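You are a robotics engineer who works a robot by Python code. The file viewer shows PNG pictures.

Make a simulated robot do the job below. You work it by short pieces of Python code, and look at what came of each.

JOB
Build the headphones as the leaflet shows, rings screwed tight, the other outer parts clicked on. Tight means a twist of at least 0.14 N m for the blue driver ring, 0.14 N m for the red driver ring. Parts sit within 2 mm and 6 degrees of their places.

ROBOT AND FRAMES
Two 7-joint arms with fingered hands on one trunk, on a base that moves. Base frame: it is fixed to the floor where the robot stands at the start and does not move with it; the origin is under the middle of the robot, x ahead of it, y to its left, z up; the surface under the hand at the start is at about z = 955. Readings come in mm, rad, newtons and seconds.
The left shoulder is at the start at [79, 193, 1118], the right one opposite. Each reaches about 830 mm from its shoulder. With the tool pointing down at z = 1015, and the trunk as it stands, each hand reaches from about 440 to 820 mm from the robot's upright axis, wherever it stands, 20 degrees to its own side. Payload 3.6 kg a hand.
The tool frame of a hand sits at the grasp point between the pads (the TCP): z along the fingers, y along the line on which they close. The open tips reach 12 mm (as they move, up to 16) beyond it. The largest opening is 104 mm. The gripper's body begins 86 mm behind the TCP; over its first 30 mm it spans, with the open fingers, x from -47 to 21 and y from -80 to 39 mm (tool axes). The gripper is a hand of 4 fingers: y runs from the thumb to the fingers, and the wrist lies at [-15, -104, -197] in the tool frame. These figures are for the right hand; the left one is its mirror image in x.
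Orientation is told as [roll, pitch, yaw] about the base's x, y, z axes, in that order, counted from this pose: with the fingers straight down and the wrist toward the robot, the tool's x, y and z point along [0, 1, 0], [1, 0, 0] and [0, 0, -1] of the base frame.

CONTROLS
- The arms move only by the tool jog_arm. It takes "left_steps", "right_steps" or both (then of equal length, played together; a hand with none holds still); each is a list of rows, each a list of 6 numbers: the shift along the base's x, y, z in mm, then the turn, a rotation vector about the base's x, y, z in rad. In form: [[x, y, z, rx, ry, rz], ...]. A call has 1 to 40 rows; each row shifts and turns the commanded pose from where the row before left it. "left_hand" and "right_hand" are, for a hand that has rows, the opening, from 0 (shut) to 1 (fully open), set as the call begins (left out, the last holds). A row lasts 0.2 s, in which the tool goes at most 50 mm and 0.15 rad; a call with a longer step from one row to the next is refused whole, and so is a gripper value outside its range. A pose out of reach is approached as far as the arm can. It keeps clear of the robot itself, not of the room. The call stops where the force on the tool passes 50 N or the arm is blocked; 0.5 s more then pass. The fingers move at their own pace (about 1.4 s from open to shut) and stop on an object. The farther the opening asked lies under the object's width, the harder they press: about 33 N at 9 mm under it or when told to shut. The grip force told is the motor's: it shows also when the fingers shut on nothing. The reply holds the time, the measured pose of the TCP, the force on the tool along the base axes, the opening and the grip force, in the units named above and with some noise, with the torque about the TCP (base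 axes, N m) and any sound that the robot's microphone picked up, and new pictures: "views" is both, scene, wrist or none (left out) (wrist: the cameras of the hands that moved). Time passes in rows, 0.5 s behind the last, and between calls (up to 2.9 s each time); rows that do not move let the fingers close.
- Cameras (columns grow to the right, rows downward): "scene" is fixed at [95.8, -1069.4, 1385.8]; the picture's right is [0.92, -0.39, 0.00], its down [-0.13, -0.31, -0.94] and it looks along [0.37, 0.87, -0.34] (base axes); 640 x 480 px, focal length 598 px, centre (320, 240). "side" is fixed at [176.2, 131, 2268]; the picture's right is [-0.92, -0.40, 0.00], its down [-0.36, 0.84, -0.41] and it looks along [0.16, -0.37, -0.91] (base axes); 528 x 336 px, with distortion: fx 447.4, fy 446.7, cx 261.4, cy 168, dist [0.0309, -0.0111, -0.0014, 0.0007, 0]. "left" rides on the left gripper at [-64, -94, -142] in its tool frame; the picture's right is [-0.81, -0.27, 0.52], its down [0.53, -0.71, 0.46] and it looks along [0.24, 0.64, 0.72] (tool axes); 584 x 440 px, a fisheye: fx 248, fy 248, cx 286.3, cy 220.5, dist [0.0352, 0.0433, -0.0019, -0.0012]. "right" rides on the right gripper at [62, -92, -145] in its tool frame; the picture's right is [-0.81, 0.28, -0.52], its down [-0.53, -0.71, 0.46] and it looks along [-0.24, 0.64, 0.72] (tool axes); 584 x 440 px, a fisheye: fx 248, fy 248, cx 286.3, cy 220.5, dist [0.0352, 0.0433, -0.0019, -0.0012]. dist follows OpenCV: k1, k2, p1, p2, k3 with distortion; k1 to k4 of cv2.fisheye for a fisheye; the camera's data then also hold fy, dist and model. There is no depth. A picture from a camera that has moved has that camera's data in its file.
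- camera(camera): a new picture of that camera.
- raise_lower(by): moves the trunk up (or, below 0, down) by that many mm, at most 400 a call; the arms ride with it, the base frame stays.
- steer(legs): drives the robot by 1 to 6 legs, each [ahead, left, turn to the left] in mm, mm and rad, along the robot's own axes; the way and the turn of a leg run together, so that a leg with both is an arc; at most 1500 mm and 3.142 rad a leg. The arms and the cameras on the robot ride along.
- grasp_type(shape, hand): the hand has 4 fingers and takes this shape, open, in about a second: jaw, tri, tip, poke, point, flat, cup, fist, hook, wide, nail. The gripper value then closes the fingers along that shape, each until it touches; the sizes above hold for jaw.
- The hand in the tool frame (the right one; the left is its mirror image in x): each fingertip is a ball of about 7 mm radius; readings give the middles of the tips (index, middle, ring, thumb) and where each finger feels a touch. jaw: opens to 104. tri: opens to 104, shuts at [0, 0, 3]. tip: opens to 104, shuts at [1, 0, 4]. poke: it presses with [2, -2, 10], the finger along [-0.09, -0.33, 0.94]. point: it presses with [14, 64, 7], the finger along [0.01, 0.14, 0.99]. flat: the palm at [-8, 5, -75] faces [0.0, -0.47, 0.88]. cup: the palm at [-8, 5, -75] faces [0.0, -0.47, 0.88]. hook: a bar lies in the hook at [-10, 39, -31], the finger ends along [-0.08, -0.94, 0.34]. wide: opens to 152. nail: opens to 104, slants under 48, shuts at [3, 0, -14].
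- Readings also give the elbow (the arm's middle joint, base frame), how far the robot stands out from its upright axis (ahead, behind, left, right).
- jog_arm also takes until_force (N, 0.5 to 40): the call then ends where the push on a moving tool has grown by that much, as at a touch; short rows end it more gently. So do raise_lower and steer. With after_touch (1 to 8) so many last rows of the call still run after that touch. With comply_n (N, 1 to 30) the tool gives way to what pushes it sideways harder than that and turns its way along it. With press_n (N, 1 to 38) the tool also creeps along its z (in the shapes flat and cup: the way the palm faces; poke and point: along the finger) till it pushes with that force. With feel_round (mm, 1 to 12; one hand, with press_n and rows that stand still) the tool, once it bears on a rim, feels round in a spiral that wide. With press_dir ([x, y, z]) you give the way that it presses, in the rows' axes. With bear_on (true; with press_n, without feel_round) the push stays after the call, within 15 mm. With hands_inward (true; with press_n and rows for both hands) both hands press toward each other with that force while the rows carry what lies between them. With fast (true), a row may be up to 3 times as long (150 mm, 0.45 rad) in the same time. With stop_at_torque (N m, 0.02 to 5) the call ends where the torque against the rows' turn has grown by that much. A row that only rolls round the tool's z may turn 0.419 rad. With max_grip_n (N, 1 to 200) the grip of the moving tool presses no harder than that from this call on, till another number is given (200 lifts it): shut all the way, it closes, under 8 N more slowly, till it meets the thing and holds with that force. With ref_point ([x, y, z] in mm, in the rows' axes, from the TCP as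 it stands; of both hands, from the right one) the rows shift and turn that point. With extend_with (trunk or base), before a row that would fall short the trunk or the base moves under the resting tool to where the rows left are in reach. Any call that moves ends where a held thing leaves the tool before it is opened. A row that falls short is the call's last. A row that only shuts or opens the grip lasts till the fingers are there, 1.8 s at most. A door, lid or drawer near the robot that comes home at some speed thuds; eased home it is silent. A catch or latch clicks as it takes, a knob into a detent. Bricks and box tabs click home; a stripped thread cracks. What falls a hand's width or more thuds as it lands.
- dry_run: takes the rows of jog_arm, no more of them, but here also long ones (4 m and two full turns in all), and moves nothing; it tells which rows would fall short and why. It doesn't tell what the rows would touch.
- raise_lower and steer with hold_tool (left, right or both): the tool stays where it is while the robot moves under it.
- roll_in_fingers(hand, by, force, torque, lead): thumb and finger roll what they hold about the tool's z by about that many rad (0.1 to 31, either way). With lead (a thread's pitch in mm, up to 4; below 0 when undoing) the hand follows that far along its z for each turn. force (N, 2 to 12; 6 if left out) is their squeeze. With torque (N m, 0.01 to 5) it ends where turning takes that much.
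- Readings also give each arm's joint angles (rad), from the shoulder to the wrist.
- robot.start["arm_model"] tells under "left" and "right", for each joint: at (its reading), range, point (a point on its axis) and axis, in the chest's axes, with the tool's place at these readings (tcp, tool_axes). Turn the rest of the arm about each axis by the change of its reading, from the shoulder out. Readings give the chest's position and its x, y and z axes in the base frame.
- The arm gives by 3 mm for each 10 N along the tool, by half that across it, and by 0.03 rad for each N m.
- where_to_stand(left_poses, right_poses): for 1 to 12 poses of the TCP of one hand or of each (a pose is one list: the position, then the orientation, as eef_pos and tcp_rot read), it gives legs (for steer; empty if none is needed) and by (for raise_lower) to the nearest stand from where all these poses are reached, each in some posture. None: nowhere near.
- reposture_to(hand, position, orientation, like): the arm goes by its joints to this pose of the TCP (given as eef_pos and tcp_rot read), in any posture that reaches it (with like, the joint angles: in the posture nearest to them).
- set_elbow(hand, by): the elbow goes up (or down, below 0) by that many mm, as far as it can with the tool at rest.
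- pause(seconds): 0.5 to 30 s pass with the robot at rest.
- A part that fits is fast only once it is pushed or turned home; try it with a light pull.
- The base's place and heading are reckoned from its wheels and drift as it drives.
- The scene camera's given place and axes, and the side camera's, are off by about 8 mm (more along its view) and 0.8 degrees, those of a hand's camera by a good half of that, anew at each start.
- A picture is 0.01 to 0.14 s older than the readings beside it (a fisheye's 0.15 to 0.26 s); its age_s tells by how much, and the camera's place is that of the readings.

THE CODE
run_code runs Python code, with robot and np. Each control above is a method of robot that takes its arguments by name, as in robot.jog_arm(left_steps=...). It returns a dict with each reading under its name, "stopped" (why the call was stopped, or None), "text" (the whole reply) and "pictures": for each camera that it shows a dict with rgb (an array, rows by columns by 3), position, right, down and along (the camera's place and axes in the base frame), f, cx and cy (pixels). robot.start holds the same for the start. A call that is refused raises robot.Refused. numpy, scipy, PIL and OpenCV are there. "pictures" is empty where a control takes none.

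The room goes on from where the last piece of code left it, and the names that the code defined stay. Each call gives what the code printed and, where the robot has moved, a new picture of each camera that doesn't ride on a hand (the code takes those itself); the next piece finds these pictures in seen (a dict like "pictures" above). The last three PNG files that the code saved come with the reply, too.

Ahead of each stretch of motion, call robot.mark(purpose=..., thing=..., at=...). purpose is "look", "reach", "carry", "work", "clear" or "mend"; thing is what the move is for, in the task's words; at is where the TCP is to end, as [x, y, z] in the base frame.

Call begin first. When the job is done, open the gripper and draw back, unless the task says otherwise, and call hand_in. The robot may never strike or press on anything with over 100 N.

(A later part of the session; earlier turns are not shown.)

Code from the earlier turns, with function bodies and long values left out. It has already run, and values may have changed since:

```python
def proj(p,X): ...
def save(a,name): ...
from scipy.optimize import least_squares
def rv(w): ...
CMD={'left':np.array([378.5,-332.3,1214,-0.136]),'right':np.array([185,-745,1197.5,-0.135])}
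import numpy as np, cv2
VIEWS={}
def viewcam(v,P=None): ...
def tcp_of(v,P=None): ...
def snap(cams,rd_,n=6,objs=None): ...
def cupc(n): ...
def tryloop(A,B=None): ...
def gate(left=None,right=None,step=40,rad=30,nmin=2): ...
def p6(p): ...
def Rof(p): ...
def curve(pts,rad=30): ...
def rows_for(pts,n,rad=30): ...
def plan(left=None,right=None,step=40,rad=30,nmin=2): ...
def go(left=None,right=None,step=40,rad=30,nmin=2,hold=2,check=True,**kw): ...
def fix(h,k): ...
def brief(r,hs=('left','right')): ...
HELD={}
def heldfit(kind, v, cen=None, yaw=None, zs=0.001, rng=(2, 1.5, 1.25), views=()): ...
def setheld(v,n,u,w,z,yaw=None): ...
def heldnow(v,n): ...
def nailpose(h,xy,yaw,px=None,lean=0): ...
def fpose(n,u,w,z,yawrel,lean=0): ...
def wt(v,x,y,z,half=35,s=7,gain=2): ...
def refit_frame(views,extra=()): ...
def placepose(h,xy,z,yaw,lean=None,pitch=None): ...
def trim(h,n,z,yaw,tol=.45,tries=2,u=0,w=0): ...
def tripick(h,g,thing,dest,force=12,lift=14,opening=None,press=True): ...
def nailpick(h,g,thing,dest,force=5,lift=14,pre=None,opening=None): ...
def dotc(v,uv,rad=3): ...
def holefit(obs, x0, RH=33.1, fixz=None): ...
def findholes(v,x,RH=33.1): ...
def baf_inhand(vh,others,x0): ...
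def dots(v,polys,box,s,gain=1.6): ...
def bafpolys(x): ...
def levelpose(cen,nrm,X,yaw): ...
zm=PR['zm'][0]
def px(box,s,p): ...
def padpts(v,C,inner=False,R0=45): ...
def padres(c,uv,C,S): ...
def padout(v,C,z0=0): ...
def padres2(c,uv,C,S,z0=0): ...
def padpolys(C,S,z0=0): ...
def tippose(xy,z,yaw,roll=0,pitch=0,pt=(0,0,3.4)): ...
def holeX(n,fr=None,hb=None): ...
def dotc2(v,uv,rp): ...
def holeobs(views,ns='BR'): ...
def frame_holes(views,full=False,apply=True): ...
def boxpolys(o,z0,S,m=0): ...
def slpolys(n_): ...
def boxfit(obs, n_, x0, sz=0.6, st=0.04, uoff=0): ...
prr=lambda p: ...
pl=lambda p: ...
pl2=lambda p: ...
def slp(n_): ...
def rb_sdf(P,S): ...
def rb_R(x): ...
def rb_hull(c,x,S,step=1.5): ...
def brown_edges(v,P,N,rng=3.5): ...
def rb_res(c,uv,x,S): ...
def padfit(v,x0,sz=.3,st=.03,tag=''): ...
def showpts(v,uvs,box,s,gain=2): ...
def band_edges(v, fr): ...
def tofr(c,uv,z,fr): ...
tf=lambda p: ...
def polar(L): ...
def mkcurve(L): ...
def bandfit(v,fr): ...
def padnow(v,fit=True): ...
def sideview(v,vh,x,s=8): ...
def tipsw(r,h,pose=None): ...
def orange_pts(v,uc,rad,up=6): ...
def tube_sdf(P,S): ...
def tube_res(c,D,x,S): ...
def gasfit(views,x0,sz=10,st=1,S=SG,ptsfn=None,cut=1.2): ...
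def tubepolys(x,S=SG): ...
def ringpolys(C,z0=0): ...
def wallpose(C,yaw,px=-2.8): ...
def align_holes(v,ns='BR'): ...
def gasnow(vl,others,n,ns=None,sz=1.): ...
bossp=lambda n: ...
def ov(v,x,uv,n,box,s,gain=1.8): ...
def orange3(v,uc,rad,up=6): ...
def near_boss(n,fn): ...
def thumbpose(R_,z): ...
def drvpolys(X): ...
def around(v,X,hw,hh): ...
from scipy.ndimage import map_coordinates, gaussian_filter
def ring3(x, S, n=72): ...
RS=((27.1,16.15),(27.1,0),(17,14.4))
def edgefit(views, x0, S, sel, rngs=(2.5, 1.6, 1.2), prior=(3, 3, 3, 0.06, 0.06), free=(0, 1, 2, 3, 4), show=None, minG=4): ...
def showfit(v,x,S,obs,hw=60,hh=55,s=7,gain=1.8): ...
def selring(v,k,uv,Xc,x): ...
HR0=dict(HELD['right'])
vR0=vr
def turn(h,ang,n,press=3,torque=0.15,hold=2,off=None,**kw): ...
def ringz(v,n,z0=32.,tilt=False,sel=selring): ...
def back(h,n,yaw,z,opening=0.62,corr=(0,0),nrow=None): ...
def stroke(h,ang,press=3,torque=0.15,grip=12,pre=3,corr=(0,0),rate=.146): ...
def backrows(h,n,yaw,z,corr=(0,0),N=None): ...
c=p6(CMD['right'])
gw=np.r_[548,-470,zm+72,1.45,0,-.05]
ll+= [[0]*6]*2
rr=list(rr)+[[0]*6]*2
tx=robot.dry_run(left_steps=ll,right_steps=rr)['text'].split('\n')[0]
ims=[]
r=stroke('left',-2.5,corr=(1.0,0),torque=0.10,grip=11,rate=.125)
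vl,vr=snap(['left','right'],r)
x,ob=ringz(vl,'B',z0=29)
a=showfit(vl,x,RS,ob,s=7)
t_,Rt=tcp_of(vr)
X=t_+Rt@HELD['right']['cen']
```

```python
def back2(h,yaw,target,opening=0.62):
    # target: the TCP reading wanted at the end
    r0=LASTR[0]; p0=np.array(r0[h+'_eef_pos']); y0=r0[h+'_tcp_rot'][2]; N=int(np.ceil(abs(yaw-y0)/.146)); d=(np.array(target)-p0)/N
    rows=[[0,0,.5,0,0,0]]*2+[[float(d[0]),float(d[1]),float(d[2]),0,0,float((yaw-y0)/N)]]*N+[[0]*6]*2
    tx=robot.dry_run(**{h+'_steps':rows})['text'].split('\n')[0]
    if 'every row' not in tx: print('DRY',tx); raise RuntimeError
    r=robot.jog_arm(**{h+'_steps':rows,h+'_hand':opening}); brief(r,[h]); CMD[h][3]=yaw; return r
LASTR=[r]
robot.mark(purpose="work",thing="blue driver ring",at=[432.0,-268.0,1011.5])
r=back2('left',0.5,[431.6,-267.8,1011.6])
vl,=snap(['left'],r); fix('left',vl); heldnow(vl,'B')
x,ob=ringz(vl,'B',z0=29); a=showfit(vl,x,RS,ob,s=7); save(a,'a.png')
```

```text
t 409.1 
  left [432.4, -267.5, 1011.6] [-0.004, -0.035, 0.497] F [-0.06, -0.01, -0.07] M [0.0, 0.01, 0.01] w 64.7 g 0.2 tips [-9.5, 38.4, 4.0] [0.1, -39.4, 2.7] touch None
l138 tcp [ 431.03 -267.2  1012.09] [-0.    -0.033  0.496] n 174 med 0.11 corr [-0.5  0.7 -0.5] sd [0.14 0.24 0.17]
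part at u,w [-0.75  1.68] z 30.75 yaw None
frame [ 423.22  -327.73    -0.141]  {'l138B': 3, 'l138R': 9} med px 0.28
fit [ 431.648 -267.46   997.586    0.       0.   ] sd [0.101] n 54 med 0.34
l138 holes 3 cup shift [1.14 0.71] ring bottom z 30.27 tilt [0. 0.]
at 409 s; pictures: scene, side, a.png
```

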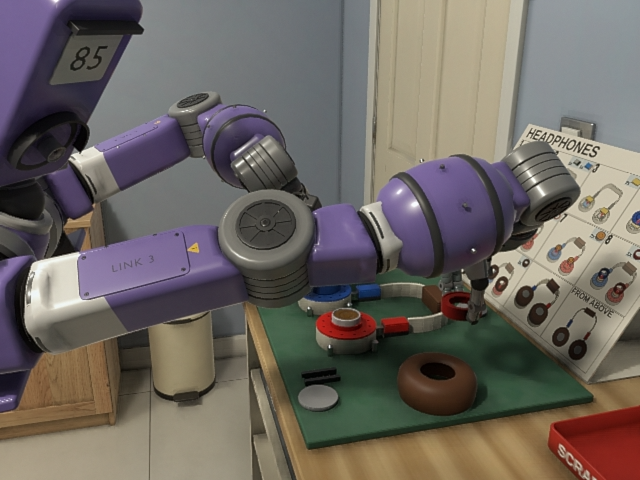

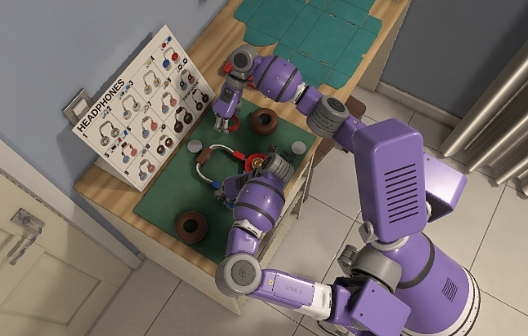

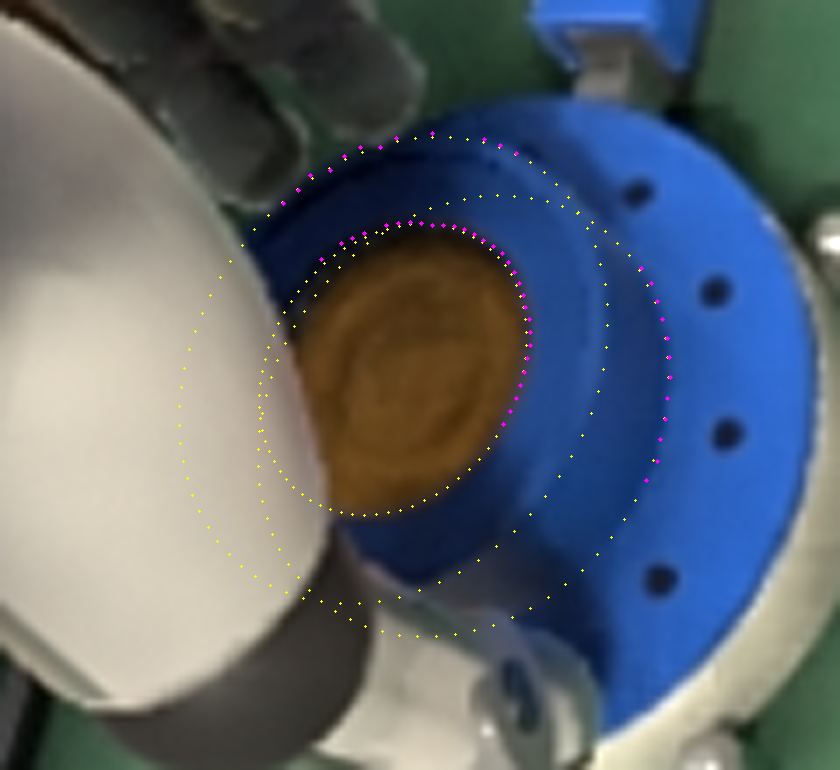

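```python
vr,=snap(['right'],r,n=12)
def selside(v,k,uv,Xc,x):
    cam=viewcam(v)['position']; c=Xc.mean(0); rad=(Xc-c); rad/=np.linalg.norm(rad,axis=1)[:,None]; d=cam-Xc; d[:,2]=0; d/=np.linalg.norm(d,axis=1)[:,None]; f=(rad*d).sum(1)
    return [f<-.35,f>.5,f>.3][k]
ims=[]
for v in (VIEWS['r136'],vr):
    x,ob=ringz(v,'B',z0=30,sel=selside); ims.append(showfit(v,x,RS,ob,s=10,hw=42,hh=35,gain=1.2))
save(np.hstack(ims),'a.png')
```

```text
r139 tcp [ 547.26 -469.42 1038.35] [ 0.002 -0.038  1.381] n 95 med 0.21 corr [ 0.7 -1.7 -0.3] sd [0.43 0.65 0.32]
frame [ 423.653 -328.414   -0.152]  {'r136R': 4} med px 0.17
Traceback (most recent call last):
  File "code195", line 7, in <module>
    x,ob=ringz(v,'B',z0=30,sel=selside); ims.append(showfit(v,x,RS,ob,s=10,hw=42,hh=35,gain=1.2))
         ~~~~~^^^^^^^^^^^^^^^^^^^^^^^^^
  File "code188", line 7, in ringz
    s=least_squares(lambda d:np.concatenate([proj(cam,Xh[k]+[d[0],d[1],0])-q for _,_,k,q in obs]),[0,0]); C=cupc(n)+s.x
  File "code188", line 7, in <lambda>
    s=least_squares(lambda d:np.concatenate([proj(cam,Xh[k]+[d[0],d[1],0])-q for _,_,k,q in obs]),[0,0]); C=cupc(n)+s.x
                             ~~~~~~~~~~~~~~^^^^^^^^^^^^^^^^^^^^^^^^^^^^^^^^^^^^^^^^^^^^^^^^^^^^^^
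ValueError: need at least one array to concatenate
at 409 s; pictures: none, as the robot has not moved
```

```python
def cupshift(v,n,rng=4):
    cam=viewcam(v); Xh=holeX(n); g=v['pic']['rgb'].astype(float)[...,2 if n=='B' else 0]
    d=np.linalg.norm(cam['position']-Xh[0]); sg=max(.6,1.2*cam['f']/d*.8)
    D=(gaussian_filter(g,sg*2.2)-gaussian_filter(g,sg*.7))/(gaussian_filter(g,sg*2.2)+10)
    best=None
    for du in np.arange(-rng,rng+.01,.25):
        for dv in np.arange(-rng,rng+.01,.25):
            uv=proj(cam,Xh)+[du,dv]; s=np.clip(map_coordinates(D,[uv[:,1],uv[:,0]],order=1),0,.12).sum()
            if best is None or s>best[0]: best=(s,du,dv)
    uv=proj(cam,Xh)+best[1:]; obs=[]
    for k,q in enumerate(uv):
        yy,xx=np.mgrid[-1.5:1.51:.1,-1.5:1.51:.1]; P=map_coordinates(D,[q[1]+yy,q[0]+xx],order=3,prefilter=True); j=np.unravel_index(P.argmax(),P.shape)
        if P.max()>.05 and max(abs(yy[j]),abs(xx[j]))<1.0: obs.append((k,q+[xx[j],yy[j]]))
    s=least_squares(lambda d:np.concatenate([proj(cam,Xh[k]+[d[0],d[1],0])-q for k,q in obs])/.2,[0,0],loss='soft_l1')
    return s.x,obs
def ringz2(v,n,z0=30.,sel=selside,free=(2,)):
    d,obs=cupshift(v,n); C=cupc(n)+d
    x,ob=edgefit([v],np.r_[C,zm+z0,0,0],RS,sel,free=free)
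    print(v['id'],'holes',len(obs),'cup shift',d.round(2),'ring bottom z',round(x[2]-zm,2),'tilt',x[3:].round(3)); return x,ob+[(v,None,0,0,q,None) for k,q in obs]
ims=[]
for v in (VIEWS['r136'],vr):
    x,ob=ringz2(v,'B'); ims.append(showfit(v,x,RS,ob,s=10,hw=42,hh=35,gain=1.2))
save(np.hstack(ims),'a.png')
```

```text
fit [ 429.849 -268.195  998.223    0.       0.   ] sd [0.063] n 69 med 0.12
r136 holes 7 cup shift [-0.66 -0.03] ring bottom z 30.9 tilt [0. 0.]
fit [ 429.711 -267.274  997.562    0.       0.   ] sd [0.067] n 72 med 0.2
r139 holes 8 cup shift [-0.8   0.89] ring bottom z 30.24 tilt [0. 0.]
at 409 s; pictures: a.png
```

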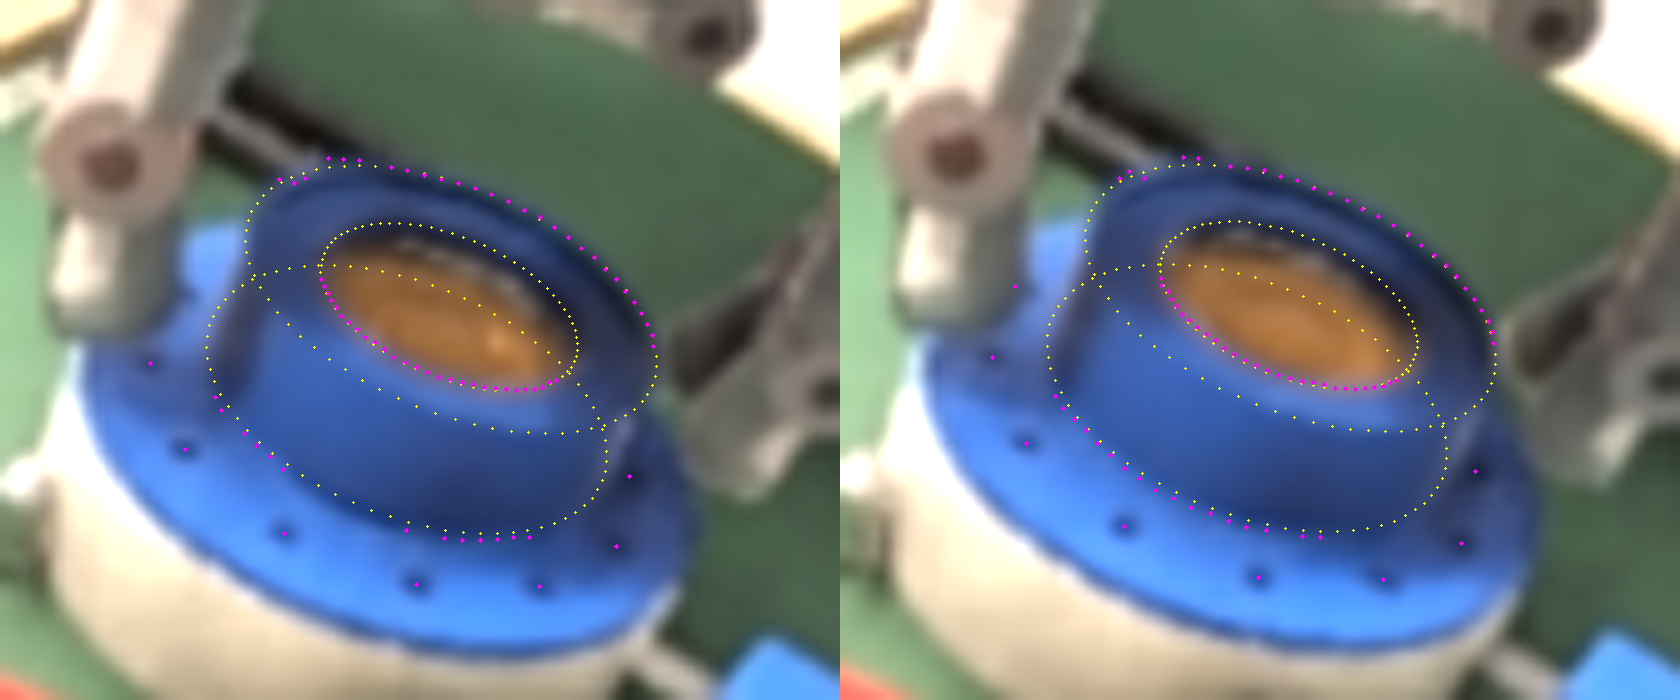

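```python
robot.mark(purpose="work",thing="blue driver ring",at=[431.0,-268.0,1009.0])
for i in range(2):
    r=stroke('left',-2.5,corr=(0.3,0),torque=0.10,grip=11,rate=.13); LASTR[0]=r
    if r['stopped'] or 'heard' in r['text'] or r['left_eef_pos'][2]<1007.5: break
    r=back2('left',0.5,[431.8,-267.8,1011.2-.5*i]); LASTR[0]=r
    vr,=snap(['right'],r,n=10); x,ob=ringz2(vr,'B',z0=29.5); print('right width',r['right_width'])
vl,vr=snap(['left','right'],r); fix('left',vl)
x,ob=ringz2(vr,'B',z0=29); save(showfit(vr,x,RS,ob,s=10,hw=42,hh=35,gain=1.2),'a.png')
```

```text
t 415.5 
  left [431.6, -266.9, 1009.5] [0.002, -0.038, -1.999] F [3.84, -1.18, 3.8] M [0.06, -0.04, 0.03] w 46.0 g 11.0 tips [-9.5, 30.8, 3.6] [-0.2, -31.4, 2.9] touch [[-6.8, 26.8, 3.6], [5.6, 26.8, 2.9], None, [-0.1, -26.2, 2.9]]
t 420.9 
  left [428.9, -267.0, 1013.0] [-0.001, -0.038, 0.498] F [0.22, 0.35, 0.04] M [0.01, -0.01, 0.01] w 64.6 g 0.2 tips [-8.1, 38.4, 3.2] [0.0, -39.9, 3.0] touch None
r140 tcp [ 547.81 -468.67 1038.11] [ 0.001 -0.038  1.38 ] n 96 med 0.14 corr [ 1.3 -1.4 -0.4] sd [0.4  0.62 0.28]
fit [ 429.788 -267.387  996.444    0.       0.   ] sd [0.066] n 77 med 0.23
r140 holes 7 cup shift [-0.72  0.78] ring bottom z 29.13 tilt [0. 0.]
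right width 46.0
t 427.0 stopped in row 22 (left hand): the torque grew by the amount asked; the commanded pose is now the measured one
  left [430.6, -267.4, 1010.1] [0.006, -0.038, -1.68] F [1.3, -1.0, 1.1] M [0.0, -0.02, 0.0] w 45.8 g 11.0 tips [-8.7, 30.2, 3.8] [-0.2, -31.5, 3.1] touch [[-8.3, 25.1, 4.3], [8.6, 24.5, 3.0], None, [0.6, -27.1, 3.3]]
l141 tcp [ 429.14 -267.94 1009.75] [ 0.005 -0.039 -1.683] n 270 med 0.12 corr [-0.2 -0.4 -0.5] sd [0.13 0.13 0.2 ]
r141 tcp [ 547.7  -471.14 1038.92] [ 0.005 -0.039  1.382] n 107 med 0.15 corr [ 0.8 -1.   0.9] sd [0.41 0.64 0.31]
fit [ 428.23  -268.227  996.636    0.       0.   ] sd [0.084] n 46 med 0.18
r141 holes 7 cup shift [-2.28 -0.06] ring bottom z 29.32 tilt [0. 0.]
at 427 s; pictures: scene, side, a.png
```

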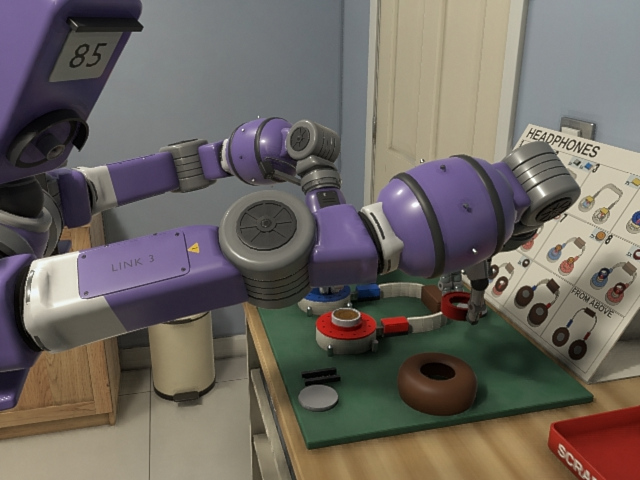

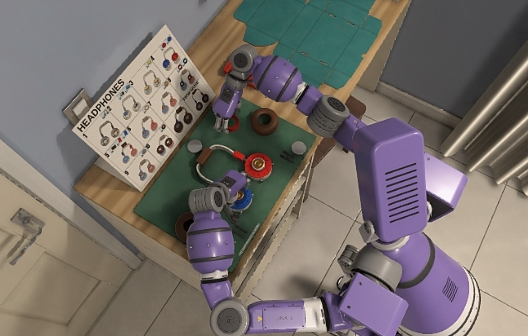

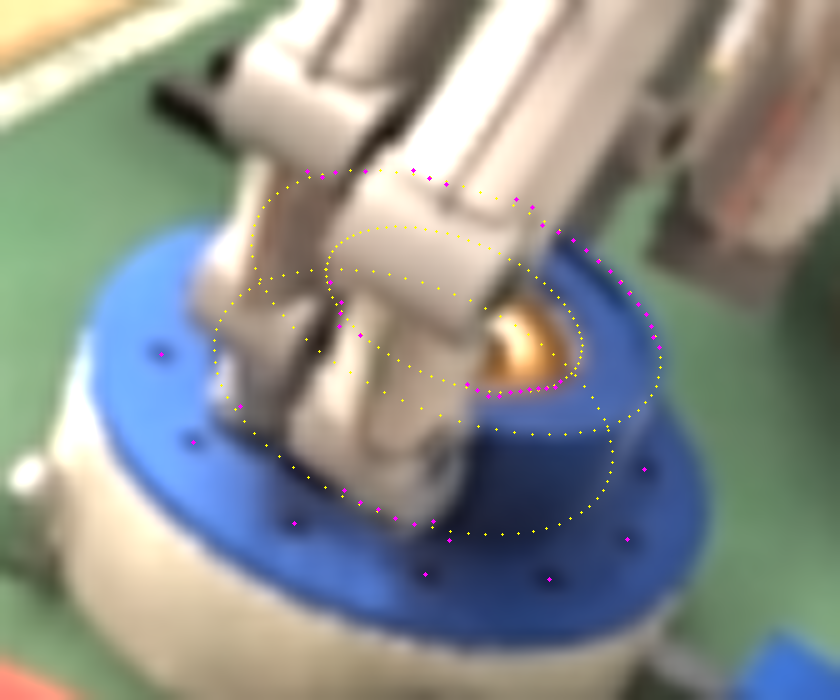

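```python
def tighten(h,ang,n,torque,press=2,hold=2,**kw):
    rows=[[0,0,0,0,0,float(ang/n)]]*n+[[0]*6]*hold
    ref=Rof(CMD[h])@HELD[h]['cen']
    k={h+'_steps':rows,'ref_point':[float(x) for x in ref]}
    tx=robot.dry_run(**k)['text'].split('\n')[0]
    if 'every row' not in tx: print('DRY',tx); raise RuntimeError
    if press: k['press_n']=press
    r=robot.jog_arm(**k,stop_at_torque=torque,**kw); brief(r,[h]); CMD[h][3]=r[h+'_tcp_rot'][2]; LASTR[0]=r; return r
robot.mark(purpose="work",thing="blue driver ring",at=[430.0,-268.0,1009.5])
r=tighten('left',-0.16,4,0.22,press=0)
vl,=snap(['left'],r)
x,ob=ringz2(vl,'B',z0=28.5,sel=selring); save(showfit(vl,x,RS,ob,s=7,gain=1.5),'a.png')
```

```text
t 429.1 
  left [431.9, -267.7, 1011.5] [0.003, -0.041, -1.833] F [2.76, -1.56, 0.24] M [0.0, 0.0, 0.23] w 45.6 g 11.3 tips [-8.0, 29.6, 4.1] [-1.0, -31.7, 3.0] touch [[-8.1, 25.4, 3.2], [9.2, 24.9, 4.2], None, [-2.2, -27.5, 3.7]]
l142 tcp [ 429.63 -268.84 1009.2 ] [ 0.001 -0.04  -1.834] n 269 med 0.1 corr [-0.6 -0.7 -1.8] sd [0.16 0.11 0.22]
Traceback (most recent call last):
  File "code198", line 12, in <module>
    x,ob=ringz2(vl,'B',z0=28.5,sel=selring); save(showfit(vl,x,RS,ob,s=7,gain=1.5),'a.png')
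         ~~~~~~^^^^^^^^^^^^^^^^^^^^^^^^^^^^
  File "code196", line 17, in ringz2
    d,obs=cupshift(v,n); C=cupc(n)+d
          ~~~~~~~~^^^^^
  File "code196", line 14, in cupshift
    s=least_squares(lambda d:np.concatenate([proj(cam,Xh[k]+[d[0],d[1],0])-q for k,q in obs])/.2,[0,0],loss='soft_l1')
  File "code196", line 14, in <lambda>
    s=least_squares(lambda d:np.concatenate([proj(cam,Xh[k]+[d[0],d[1],0])-q for k,q in obs])/.2,[0,0],loss='soft_l1')
                             ~~~~~~~~~~~~~~^^^^^^^^^^^^^^^^^^^^^^^^^^^^^^^^^^^^^^^^^^^^^^^^^^
ValueError: need at least one array to concatenate
at 429 s; pictures: scene, side
```

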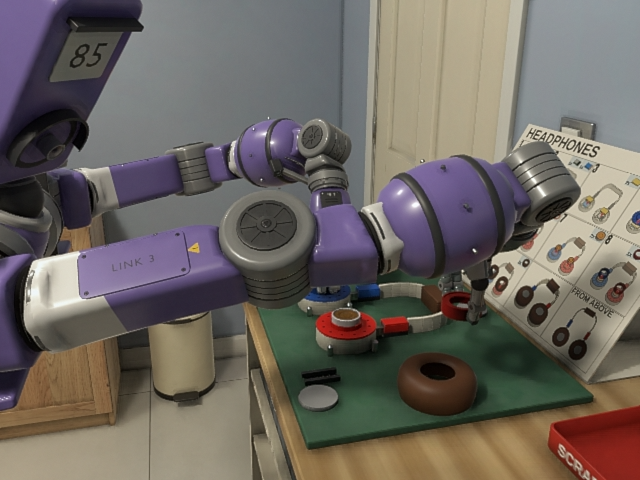

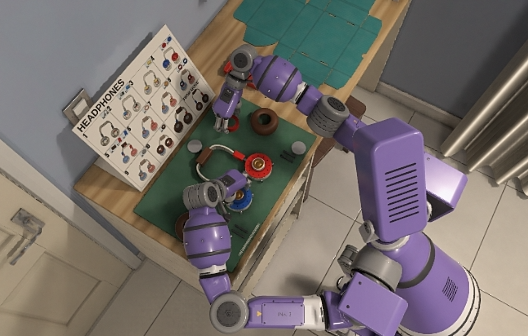

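```python
q=robot.camera(camera='side'); print(q.keys()); print(q['text'][:600])
save(np.clip(vl['pic']['rgb']*1.5,0,255),'a.png')
```

```text
dict_keys(['stopped', 'text', 'taken', 'pictures'])
taken
at 429 s; pictures: a.png
```

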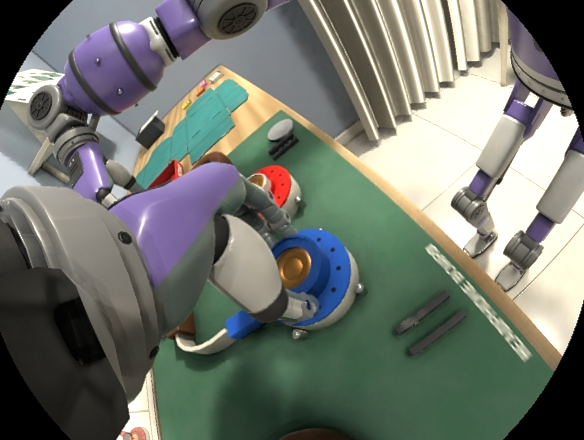

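```python
q=robot.pause(seconds=0.5); brief(q,['left','right']); LASTR[0]=q
x,ob=ringz(vl,'B',z0=28.5); save(showfit(vl,x,RS,ob,s=7,gain=1.5),'a.png')
```

```text
t 429.6 
  left [431.8, -267.7, 1011.4] [0.005, -0.041, -1.834] F [2.27, -1.46, -0.07] M [0.0, 0.0, 0.18] w 46.0 g 10.5 tips [-8.0, 29.6, 4.1] [-1.0, -31.7, 3.0] touch [[-7.5, 26.1, 4.2], [8.8, 24.9, 4.0], None, [-2.5, -26.6, 3.3]]
  right [547.2, -467.3, 1038.3] [0.003, -0.041, 1.384] F [0.16, -0.19, -0.02] M [0.02, -0.01, 0.0] w 46.0 g 10.0 tips [9.3, 28.9, 4.1] [-0.1, -33.1, 2.6] touch [[7.5, 24.9, 3.5], [-7.1, 23.9, 2.9], None, [0.5, -28.5, 3.2]]
frame [ 421.58  -327.289   -0.135]  {'l142B': 4, 'l142R': 4} med px 0.26
fit [ 429.631 -267.637  995.517    0.       0.   ] sd [0.104] n 33 med 0.25
l142 holes 4 cup shift [-0.88  0.53] ring bottom z 28.2 tilt [0. 0.]
at 430 s; pictures: scene, side, a.png
```

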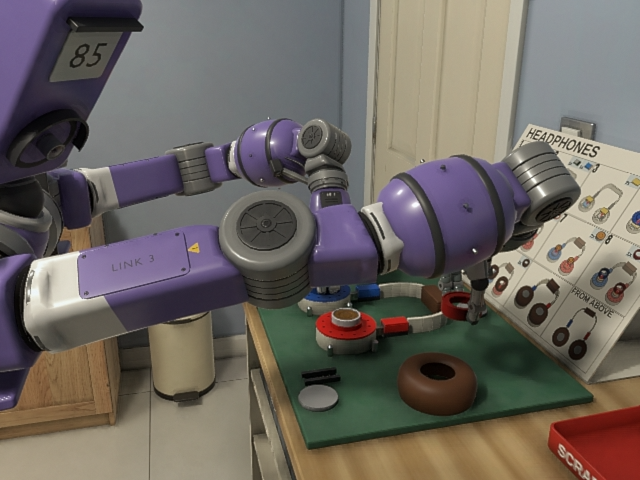

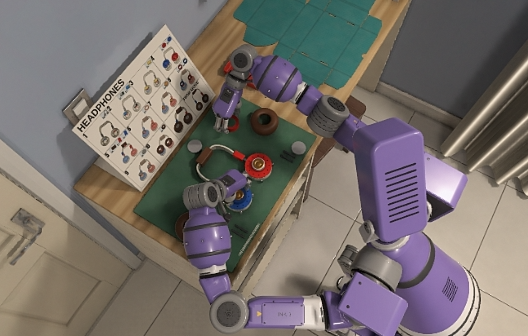

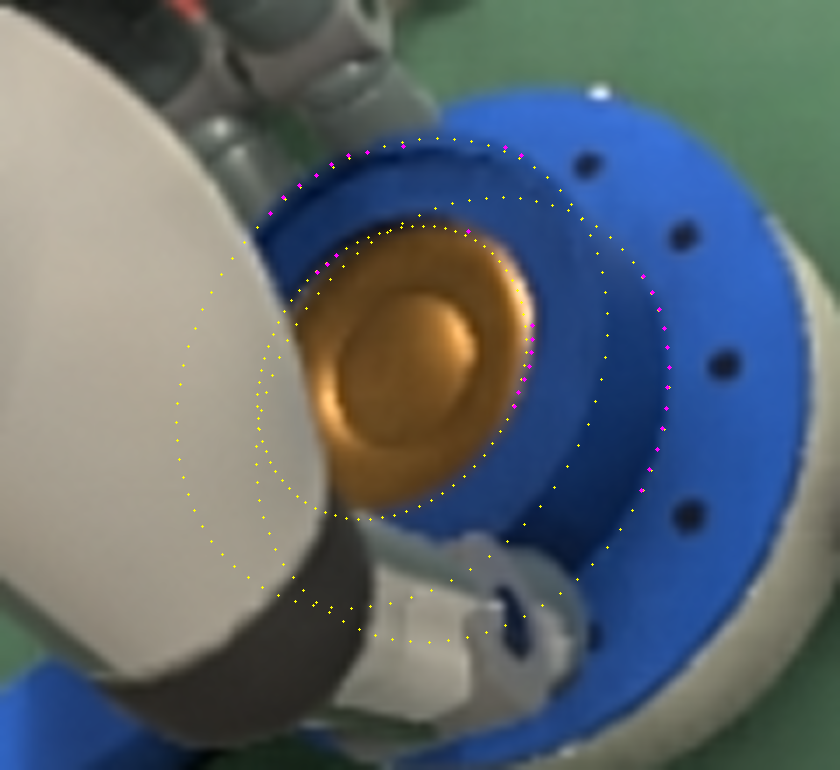

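```python
r=robot.jog_arm(left_steps=[[0,0,0,0,0,-0.018]]*2+[[0]*6],stop_at_torque=0.1); brief(r,['left']); LASTR[0]=r; CMD['left'][3]=r['left_tcp_rot'][2]
```

```text
t 430.3 
  left [431.5, -267.5, 1011.4] [0.008, -0.041, -1.868] F [2.9, -0.6, 0.4] M [-0.01, 0.03, 0.22] w 45.8 g 11.1 tips [-8.0, 29.6, 4.1] [-0.1, -32.2, 3.2] touch [[-7.7, 26.3, 4.7], [7.9, 25.4, 3.6], None, [-1.3, -27.0, 3.2]]
at 430 s; pictures: scene, side
```

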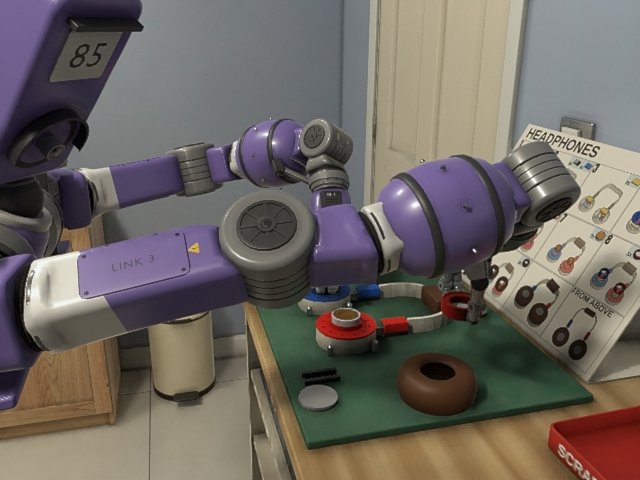

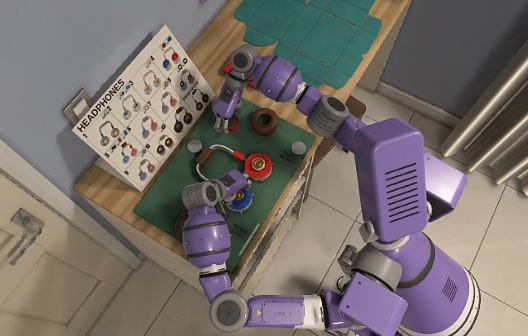

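```python
def selring2(v,k,uv,Xc,x):
    cam=viewcam(v)['position']; c=Xc.mean(0); rad=(Xc-c); rad/=np.linalg.norm(rad,axis=1)[:,None]; d=cam-Xc; d[:,2]=0; d/=np.linalg.norm(d,axis=1)[:,None]; f=(rad*d).sum(1)
    m=[f<-.15,f>.2,np.ones(len(f),bool)][k]
    t_,Rt=tcp_of(v); L=(Xc-t_)@Rt; sg=1 if v['cam']=='left' else -1
    if k==0: m&=(L[:,0]*sg<7)&(L[:,1]>0)
    if k==1: m&=(L[:,0]*sg<-12)|((L[:,0]*sg<-8)&(L[:,1]>0))
    if k==2: m&=(L[:,0]*sg<3)
    return m
vr,=snap(['right'],r,n=10)
ims=[]
for v in (vR0,VIEWS['r136'],VIEWS['r140'],vr):
    t_,Rt=tcp_of(v); X=t_+Rt@HR0['cen']; nw=Rt@HR0['nrm']
    x,obs=edgefit([v],np.r_[X,-nw[1],nw[0]],RS,selring2,prior=(3,3,3,.1,.1))
    print(v['id'],'cen',(Rt.T@(x[:3]-t_)).round(2),'nrm',(Rt.T@rv(np.array([x[3],x[4],0]))[:,2]).round(3))
    ims.append(showfit(v,x,RS,obs,s=6,gain=1.1))
save(np.vstack([np.hstack(ims[:2]),np.hstack(ims[2:])]),'a.png')
vs,=snap(['scene'],r); save(dots(vs,ring3(x,RS),around(vs,x[:3]+[0,0,8],28,22),16,2),'b.png')
```

```text
r143 tcp [ 547.41 -471.22 1038.94] [ 0.004 -0.039  1.383] n 99 med 0.17 corr [ 0.5 -1.   1. ] sd [0.42 0.67 0.31]
fit [ 630.156 -442.173  966.391    0.015   -0.001] sd [0.419 0.229 0.616 0.011 0.005] n 71 med 0.11
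r130 cen [ 0.62 -1.13 13.79] nrm [-0.01   0.033 -0.999]
fit [ 546.54  -468.846 1025.803    0.059   -0.048] sd [0.186 0.473 0.648 0.01  0.01 ] n 73 med 0.16
r136 cen [ 1.11 -0.2  12.72] nrm [ 0.037 -0.026 -0.999]
fit [ 546.692 -468.206 1025.916    0.066   -0.038] sd [0.194 0.449 0.614 0.01  0.009] n 73 med 0.17
r140 cen [ 1.18 -0.22 12.2 ] nrm [ 0.026 -0.033 -0.999]
fit [ 546.277 -470.749 1026.759    0.068   -0.036] sd [0.189 0.474 0.639 0.01  0.01 ] n 73 med 0.19
r143 cen [ 1.16 -0.22 12.19] nrm [ 0.027 -0.034 -0.999]
at 430 s; pictures: a.png, b.png
```

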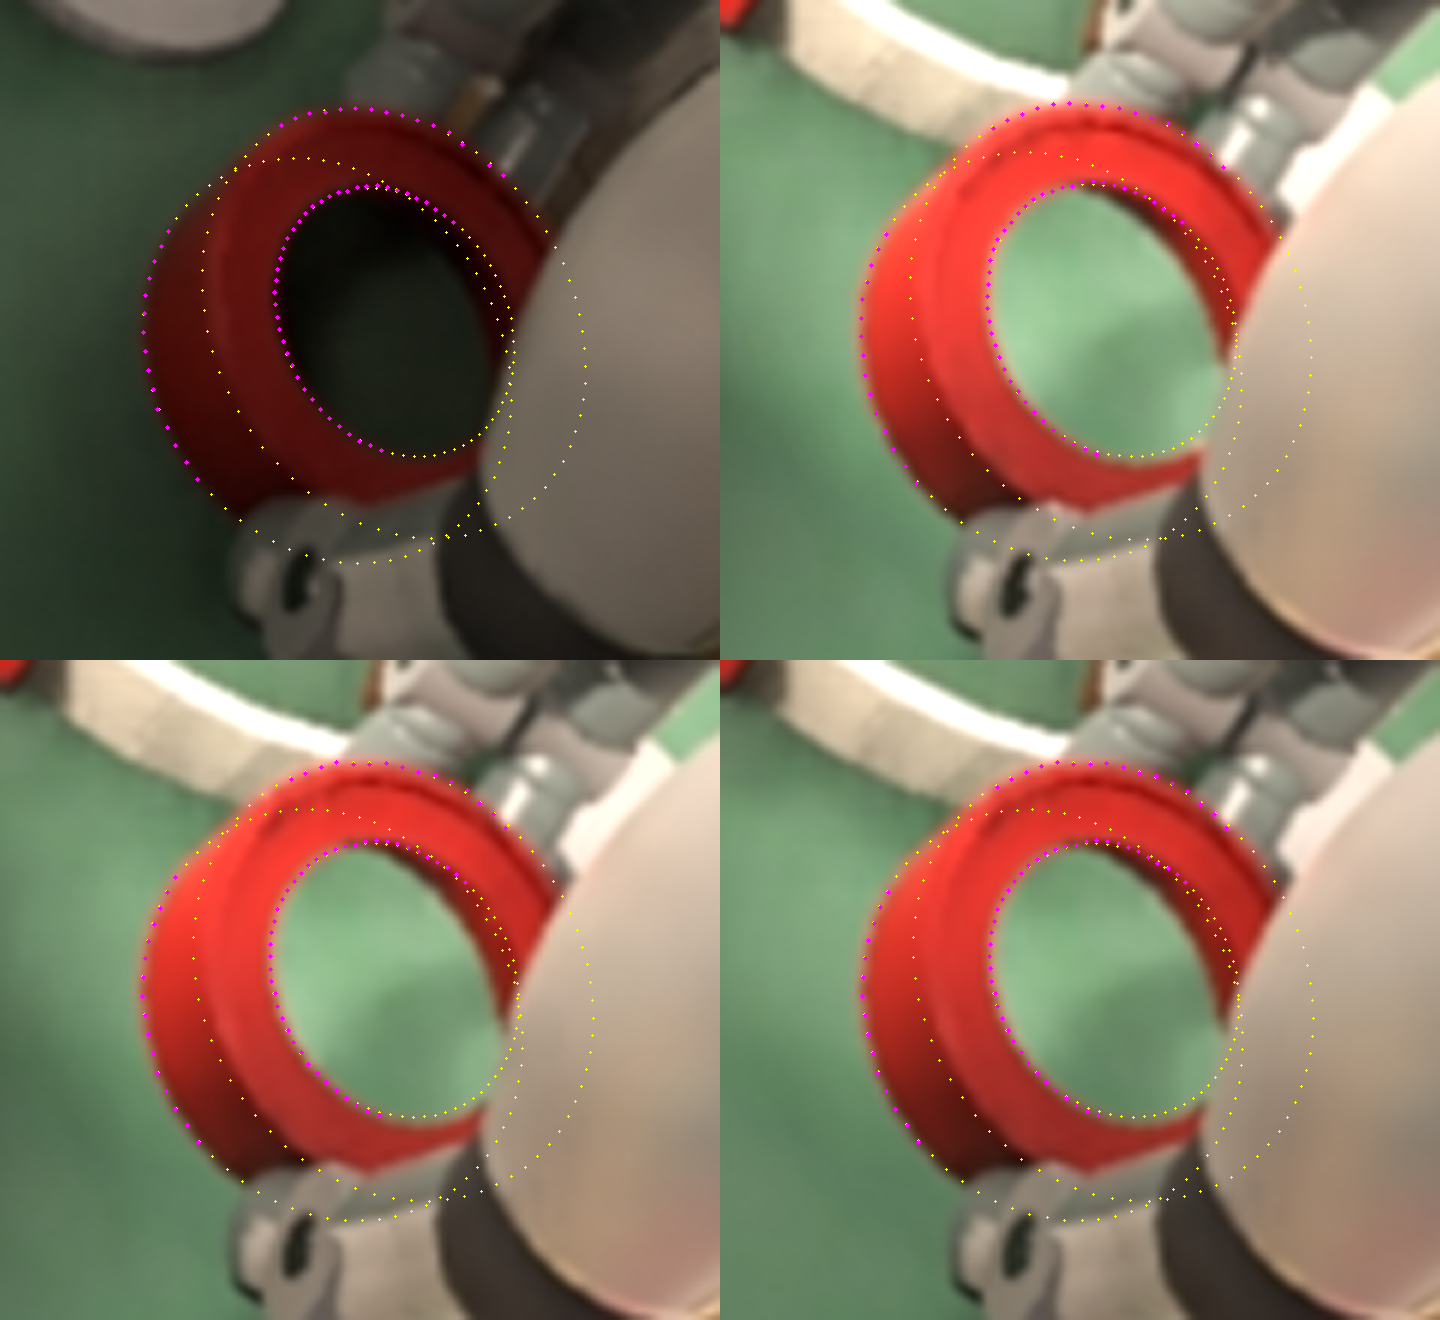

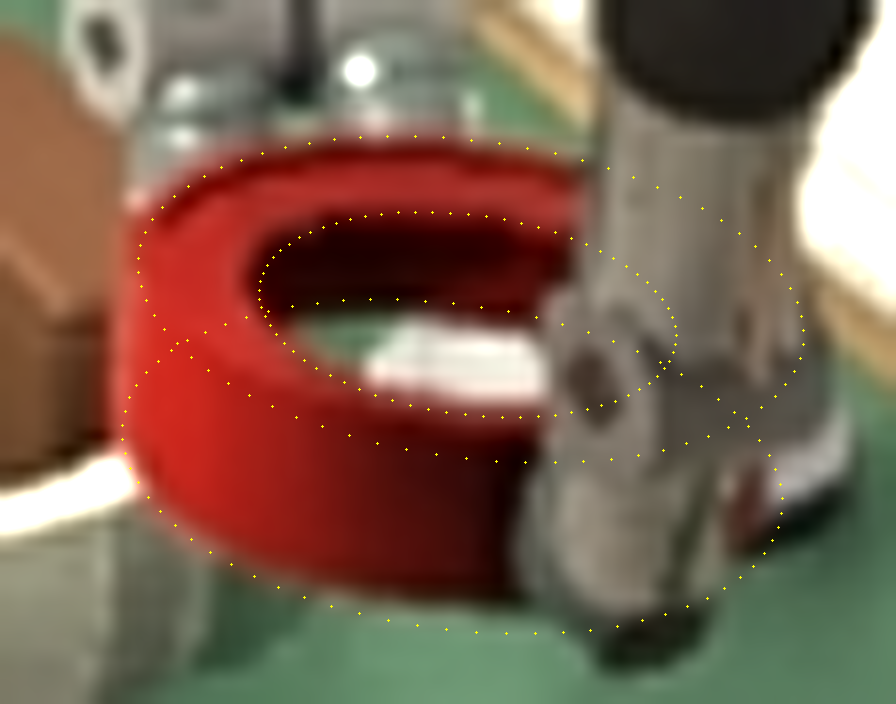

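```python
def selboth(v,k,uv,Xc,x):
    if v['cam']=='right': return selring2(v,k,uv,Xc,x)
    cam=viewcam(v)['position']; c=Xc.mean(0); rad=(Xc-c); rad/=np.linalg.norm(rad,axis=1)[:,None]; d=cam-Xc; d[:,2]=0; d/=np.linalg.norm(d,axis=1)[:,None]; f=(rad*d).sum(1)
    m=[f<-.1,f>.1,np.ones(len(f),bool)][k]
    u0=proj(viewcam(v),x[:3])[0]
    return m&(uv[:,0]<u0+(2 if k!=0 else 6))
t_,Rt=tcp_of(vr); X=t_+Rt@HR0['cen']; nw=Rt@HR0['nrm']
xs,obs=edgefit([vs],np.r_[X+[-1,1,.5],.02,-.02],RS,selboth,prior=(1,1,3,.1,.1)); a=showfit(vs,xs,RS,obs,28,22,14,2)
print('scene only: cen',(Rt.T@(xs[:3]-t_)).round(2),'nrm',(Rt.T@rv(np.array([xs[3],xs[4],0]))[:,2]).round(3))
x,obs=edgefit([vs,vr],xs,RS,selboth,prior=(3,3,3,.1,.1)); b=showfit(vs,x,RS,obs,28,22,14,2)
print('both: cen',(Rt.T@(x[:3]-t_)).round(2),'nrm',(Rt.T@rv(np.array([x[3],x[4],0]))[:,2]).round(3))
save(np.hstack([a,b]),'a.png'); save(showfit(vr,x,RS,obs,s=7,gain=1.1),'b.png')
```

```text
fit [ 545.477 -470.468 1027.351    0.03    -0.01 ] sd [0.713 1.006 0.581 0.007 0.009] n 72 med 0.14
scene only: cen [ 2.   -0.07 11.61] nrm [ 0.008  0.008 -1.   ]
fit [ 545.474 -471.586 1027.778    0.044   -0.019] sd [0.11  0.132 0.141 0.005 0.007] n 145 med 0.2
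both: cen [ 1.8  -1.16 11.14] nrm [ 0.014 -0.007 -1.   ]
at 430 s; pictures: a.png, b.png
```

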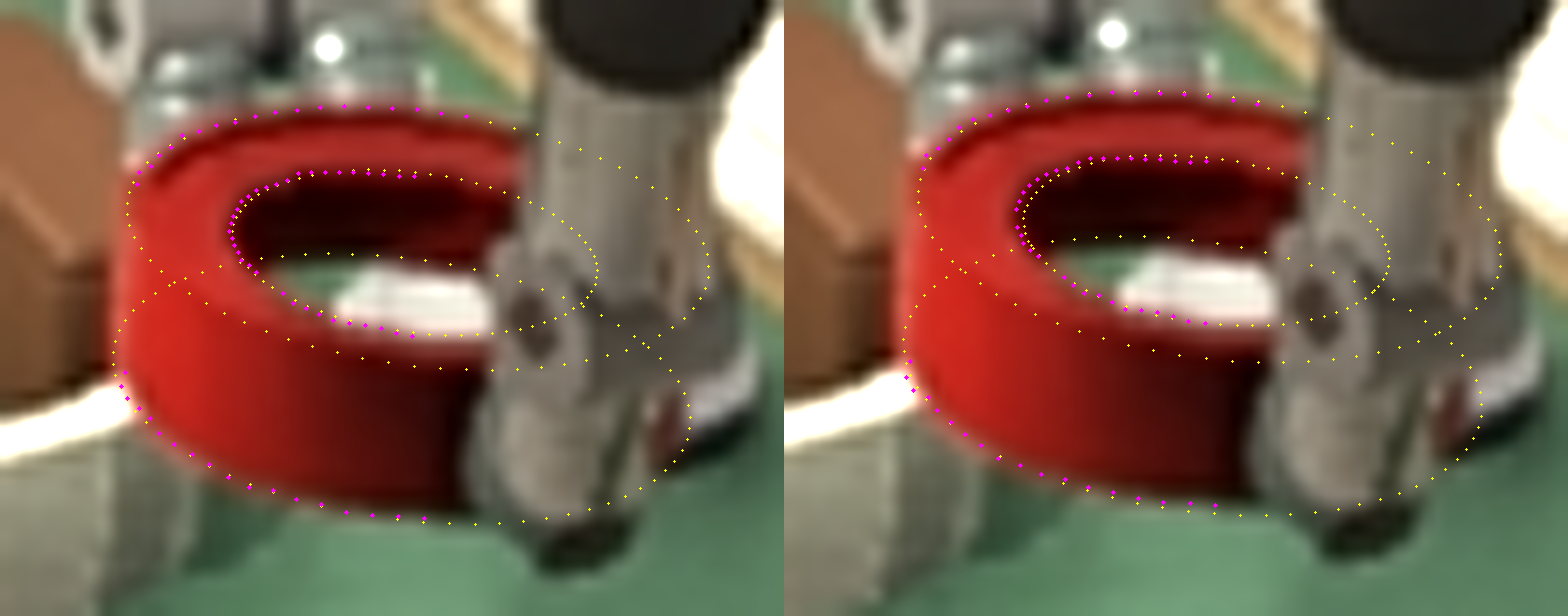

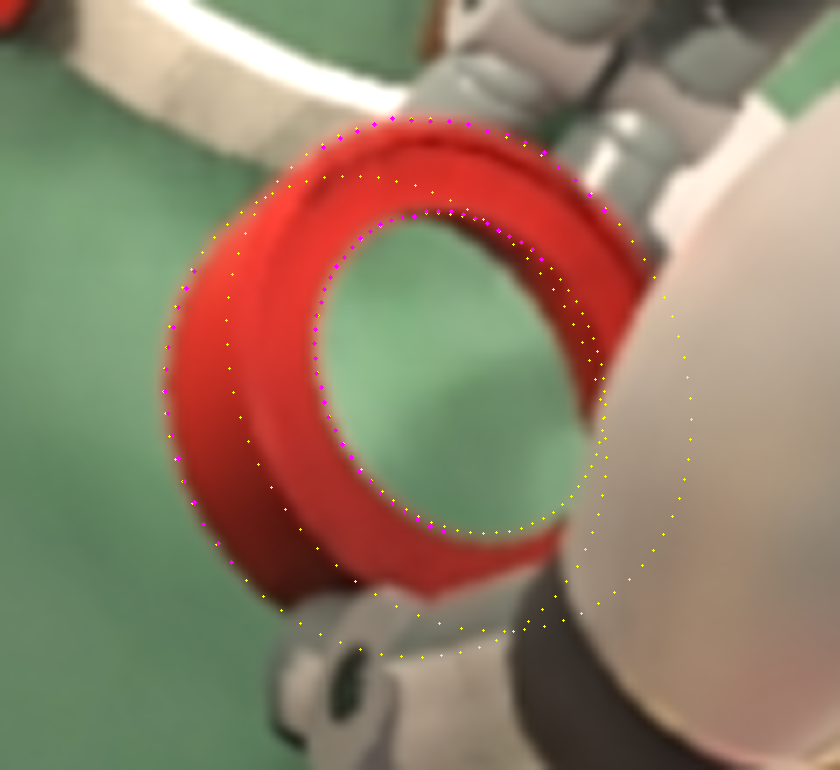

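```python
HELD['right']=dict(cen=np.array([1.4,-1.2,11.7]),yaw=None,nrm=np.array([0.008,0.006,-1.]))
fix('left',vl); CMD['left'][3]=-1.87; fix('right',vr); CMD['right'][3]=1.45
cl=CMD['left'].copy(); c=CMD['right'].copy()
H=HELD['right']; gp=levelpose(H['cen'],H['nrm'],np.r_[cupc('R'),zm+45],1.85); print(gp)
gE=np.r_[518,-126.5,zm+64,-0.6,0,-0.03]
wl=[cl+[0,0,32,0,0,0],np.r_[480,-190,zm+80,-1.2,0,-.035],gE]
wr=[np.r_[500,-441,zm+72,1.5,0,-.03],gp+[4,-3,13,-.03,0,0],gp]
rows,ends=plan(wl,wr,34,20,2)
for k in rows: rows[k]=[[0]*6]*2+list(rows[k])+[[0]*6]*2
tx=robot.dry_run(**rows)['text'].split('\n')[0]; print(tx,len(rows['left_steps'])); assert 'every row' in tx
robot.mark(purpose="carry",thing="red driver ring",at=[float(x) for x in gp[:3]])
r=robot.jog_arm(**rows,left_hand=1.0); brief(r); LASTR[0]=r
for h in ends: CMD[h]=ends[h].copy()
vr,vl,vs=snap(['right','left','scene'],r); fix('right',vr); fix('left',vl)
e,z=heldnow(vr,'R'); t_,Rt=tcp_of(vr); X=t_+Rt@HELD['right']['cen']
save(dots(vr,ringpolys(X[:2],X[2]-zm)+drvpolys(np.r_[cupc('R'),zm+29.9])[1:],around(vr,X,65,60),7,1.2),'a.png')
save(dots(vl,ringpolys(X[:2],X[2]-zm)+ringpolys(cupc('B'),28.3),around(vl,0.5*(X+np.r_[cupc('B'),zm+30]),80,70),6,1.4),'b.png')
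save(dots(vs,ringpolys(X[:2],X[2]-zm)+ringpolys(cupc('B'),28.3),around(vs,0.5*(X+np.r_[cupc('B'),zm+30]),60,45),8,1.8),'c.png')
frame_holes([vr],apply=False); frame_holes([vl],apply=False)
```

```text
[ 415.781 -385.801 1024.014    1.85     0.008   -0.006]
every row is in reach 22
t 439.7 
  left [518.1, -124.3, 1033.8] [0.002, -0.03, -0.607] F [-0.13, 0.41, 0.29] M [-0.01, 0.01, -0.01] w 98.2 g 0.0 tips [-8.2, 57.4, 3.4] [-0.3, -59.5, 1.7] touch None
  right [415.1, -382.1, 1023.4] [0.003, 0.002, 1.782] F [0.21, -0.27, 0.15] M [-0.01, 0.02, 0.0] w 46.0 g 9.8 tips [9.3, 28.9, 4.1] [-0.1, -33.1, 2.6] touch [[6.8, 24.4, 4.4], [-7.3, 24.3, 2.5], None, [-0.2, -27.8, 2.6]]
r145 tcp [ 415.81 -384.23 1025.45] [0.004 0.005 1.783] n 226 med 0.18 corr [ 0.7 -1.6  1.8] sd [0.19 0.12 0.23]
l145 tcp [ 517.01 -125.02 1033.41] [ 0.002 -0.027 -0.607] n 207 med 0.12 corr [0.3 0.2 0.3] sd [0.13 0.12 0.18]
part at u,w [-0.2   1.52] z 46.44 yaw None
frame [ 422.302 -328.839   -0.131]  {'r145R': 5} med px 0.21
frame [ 422.883 -327.78    -0.142]  {'l145B': 6, 'l145R': 3} med px 0.57
at 440 s; pictures: scene, side, a.png, b.png, c.png
```

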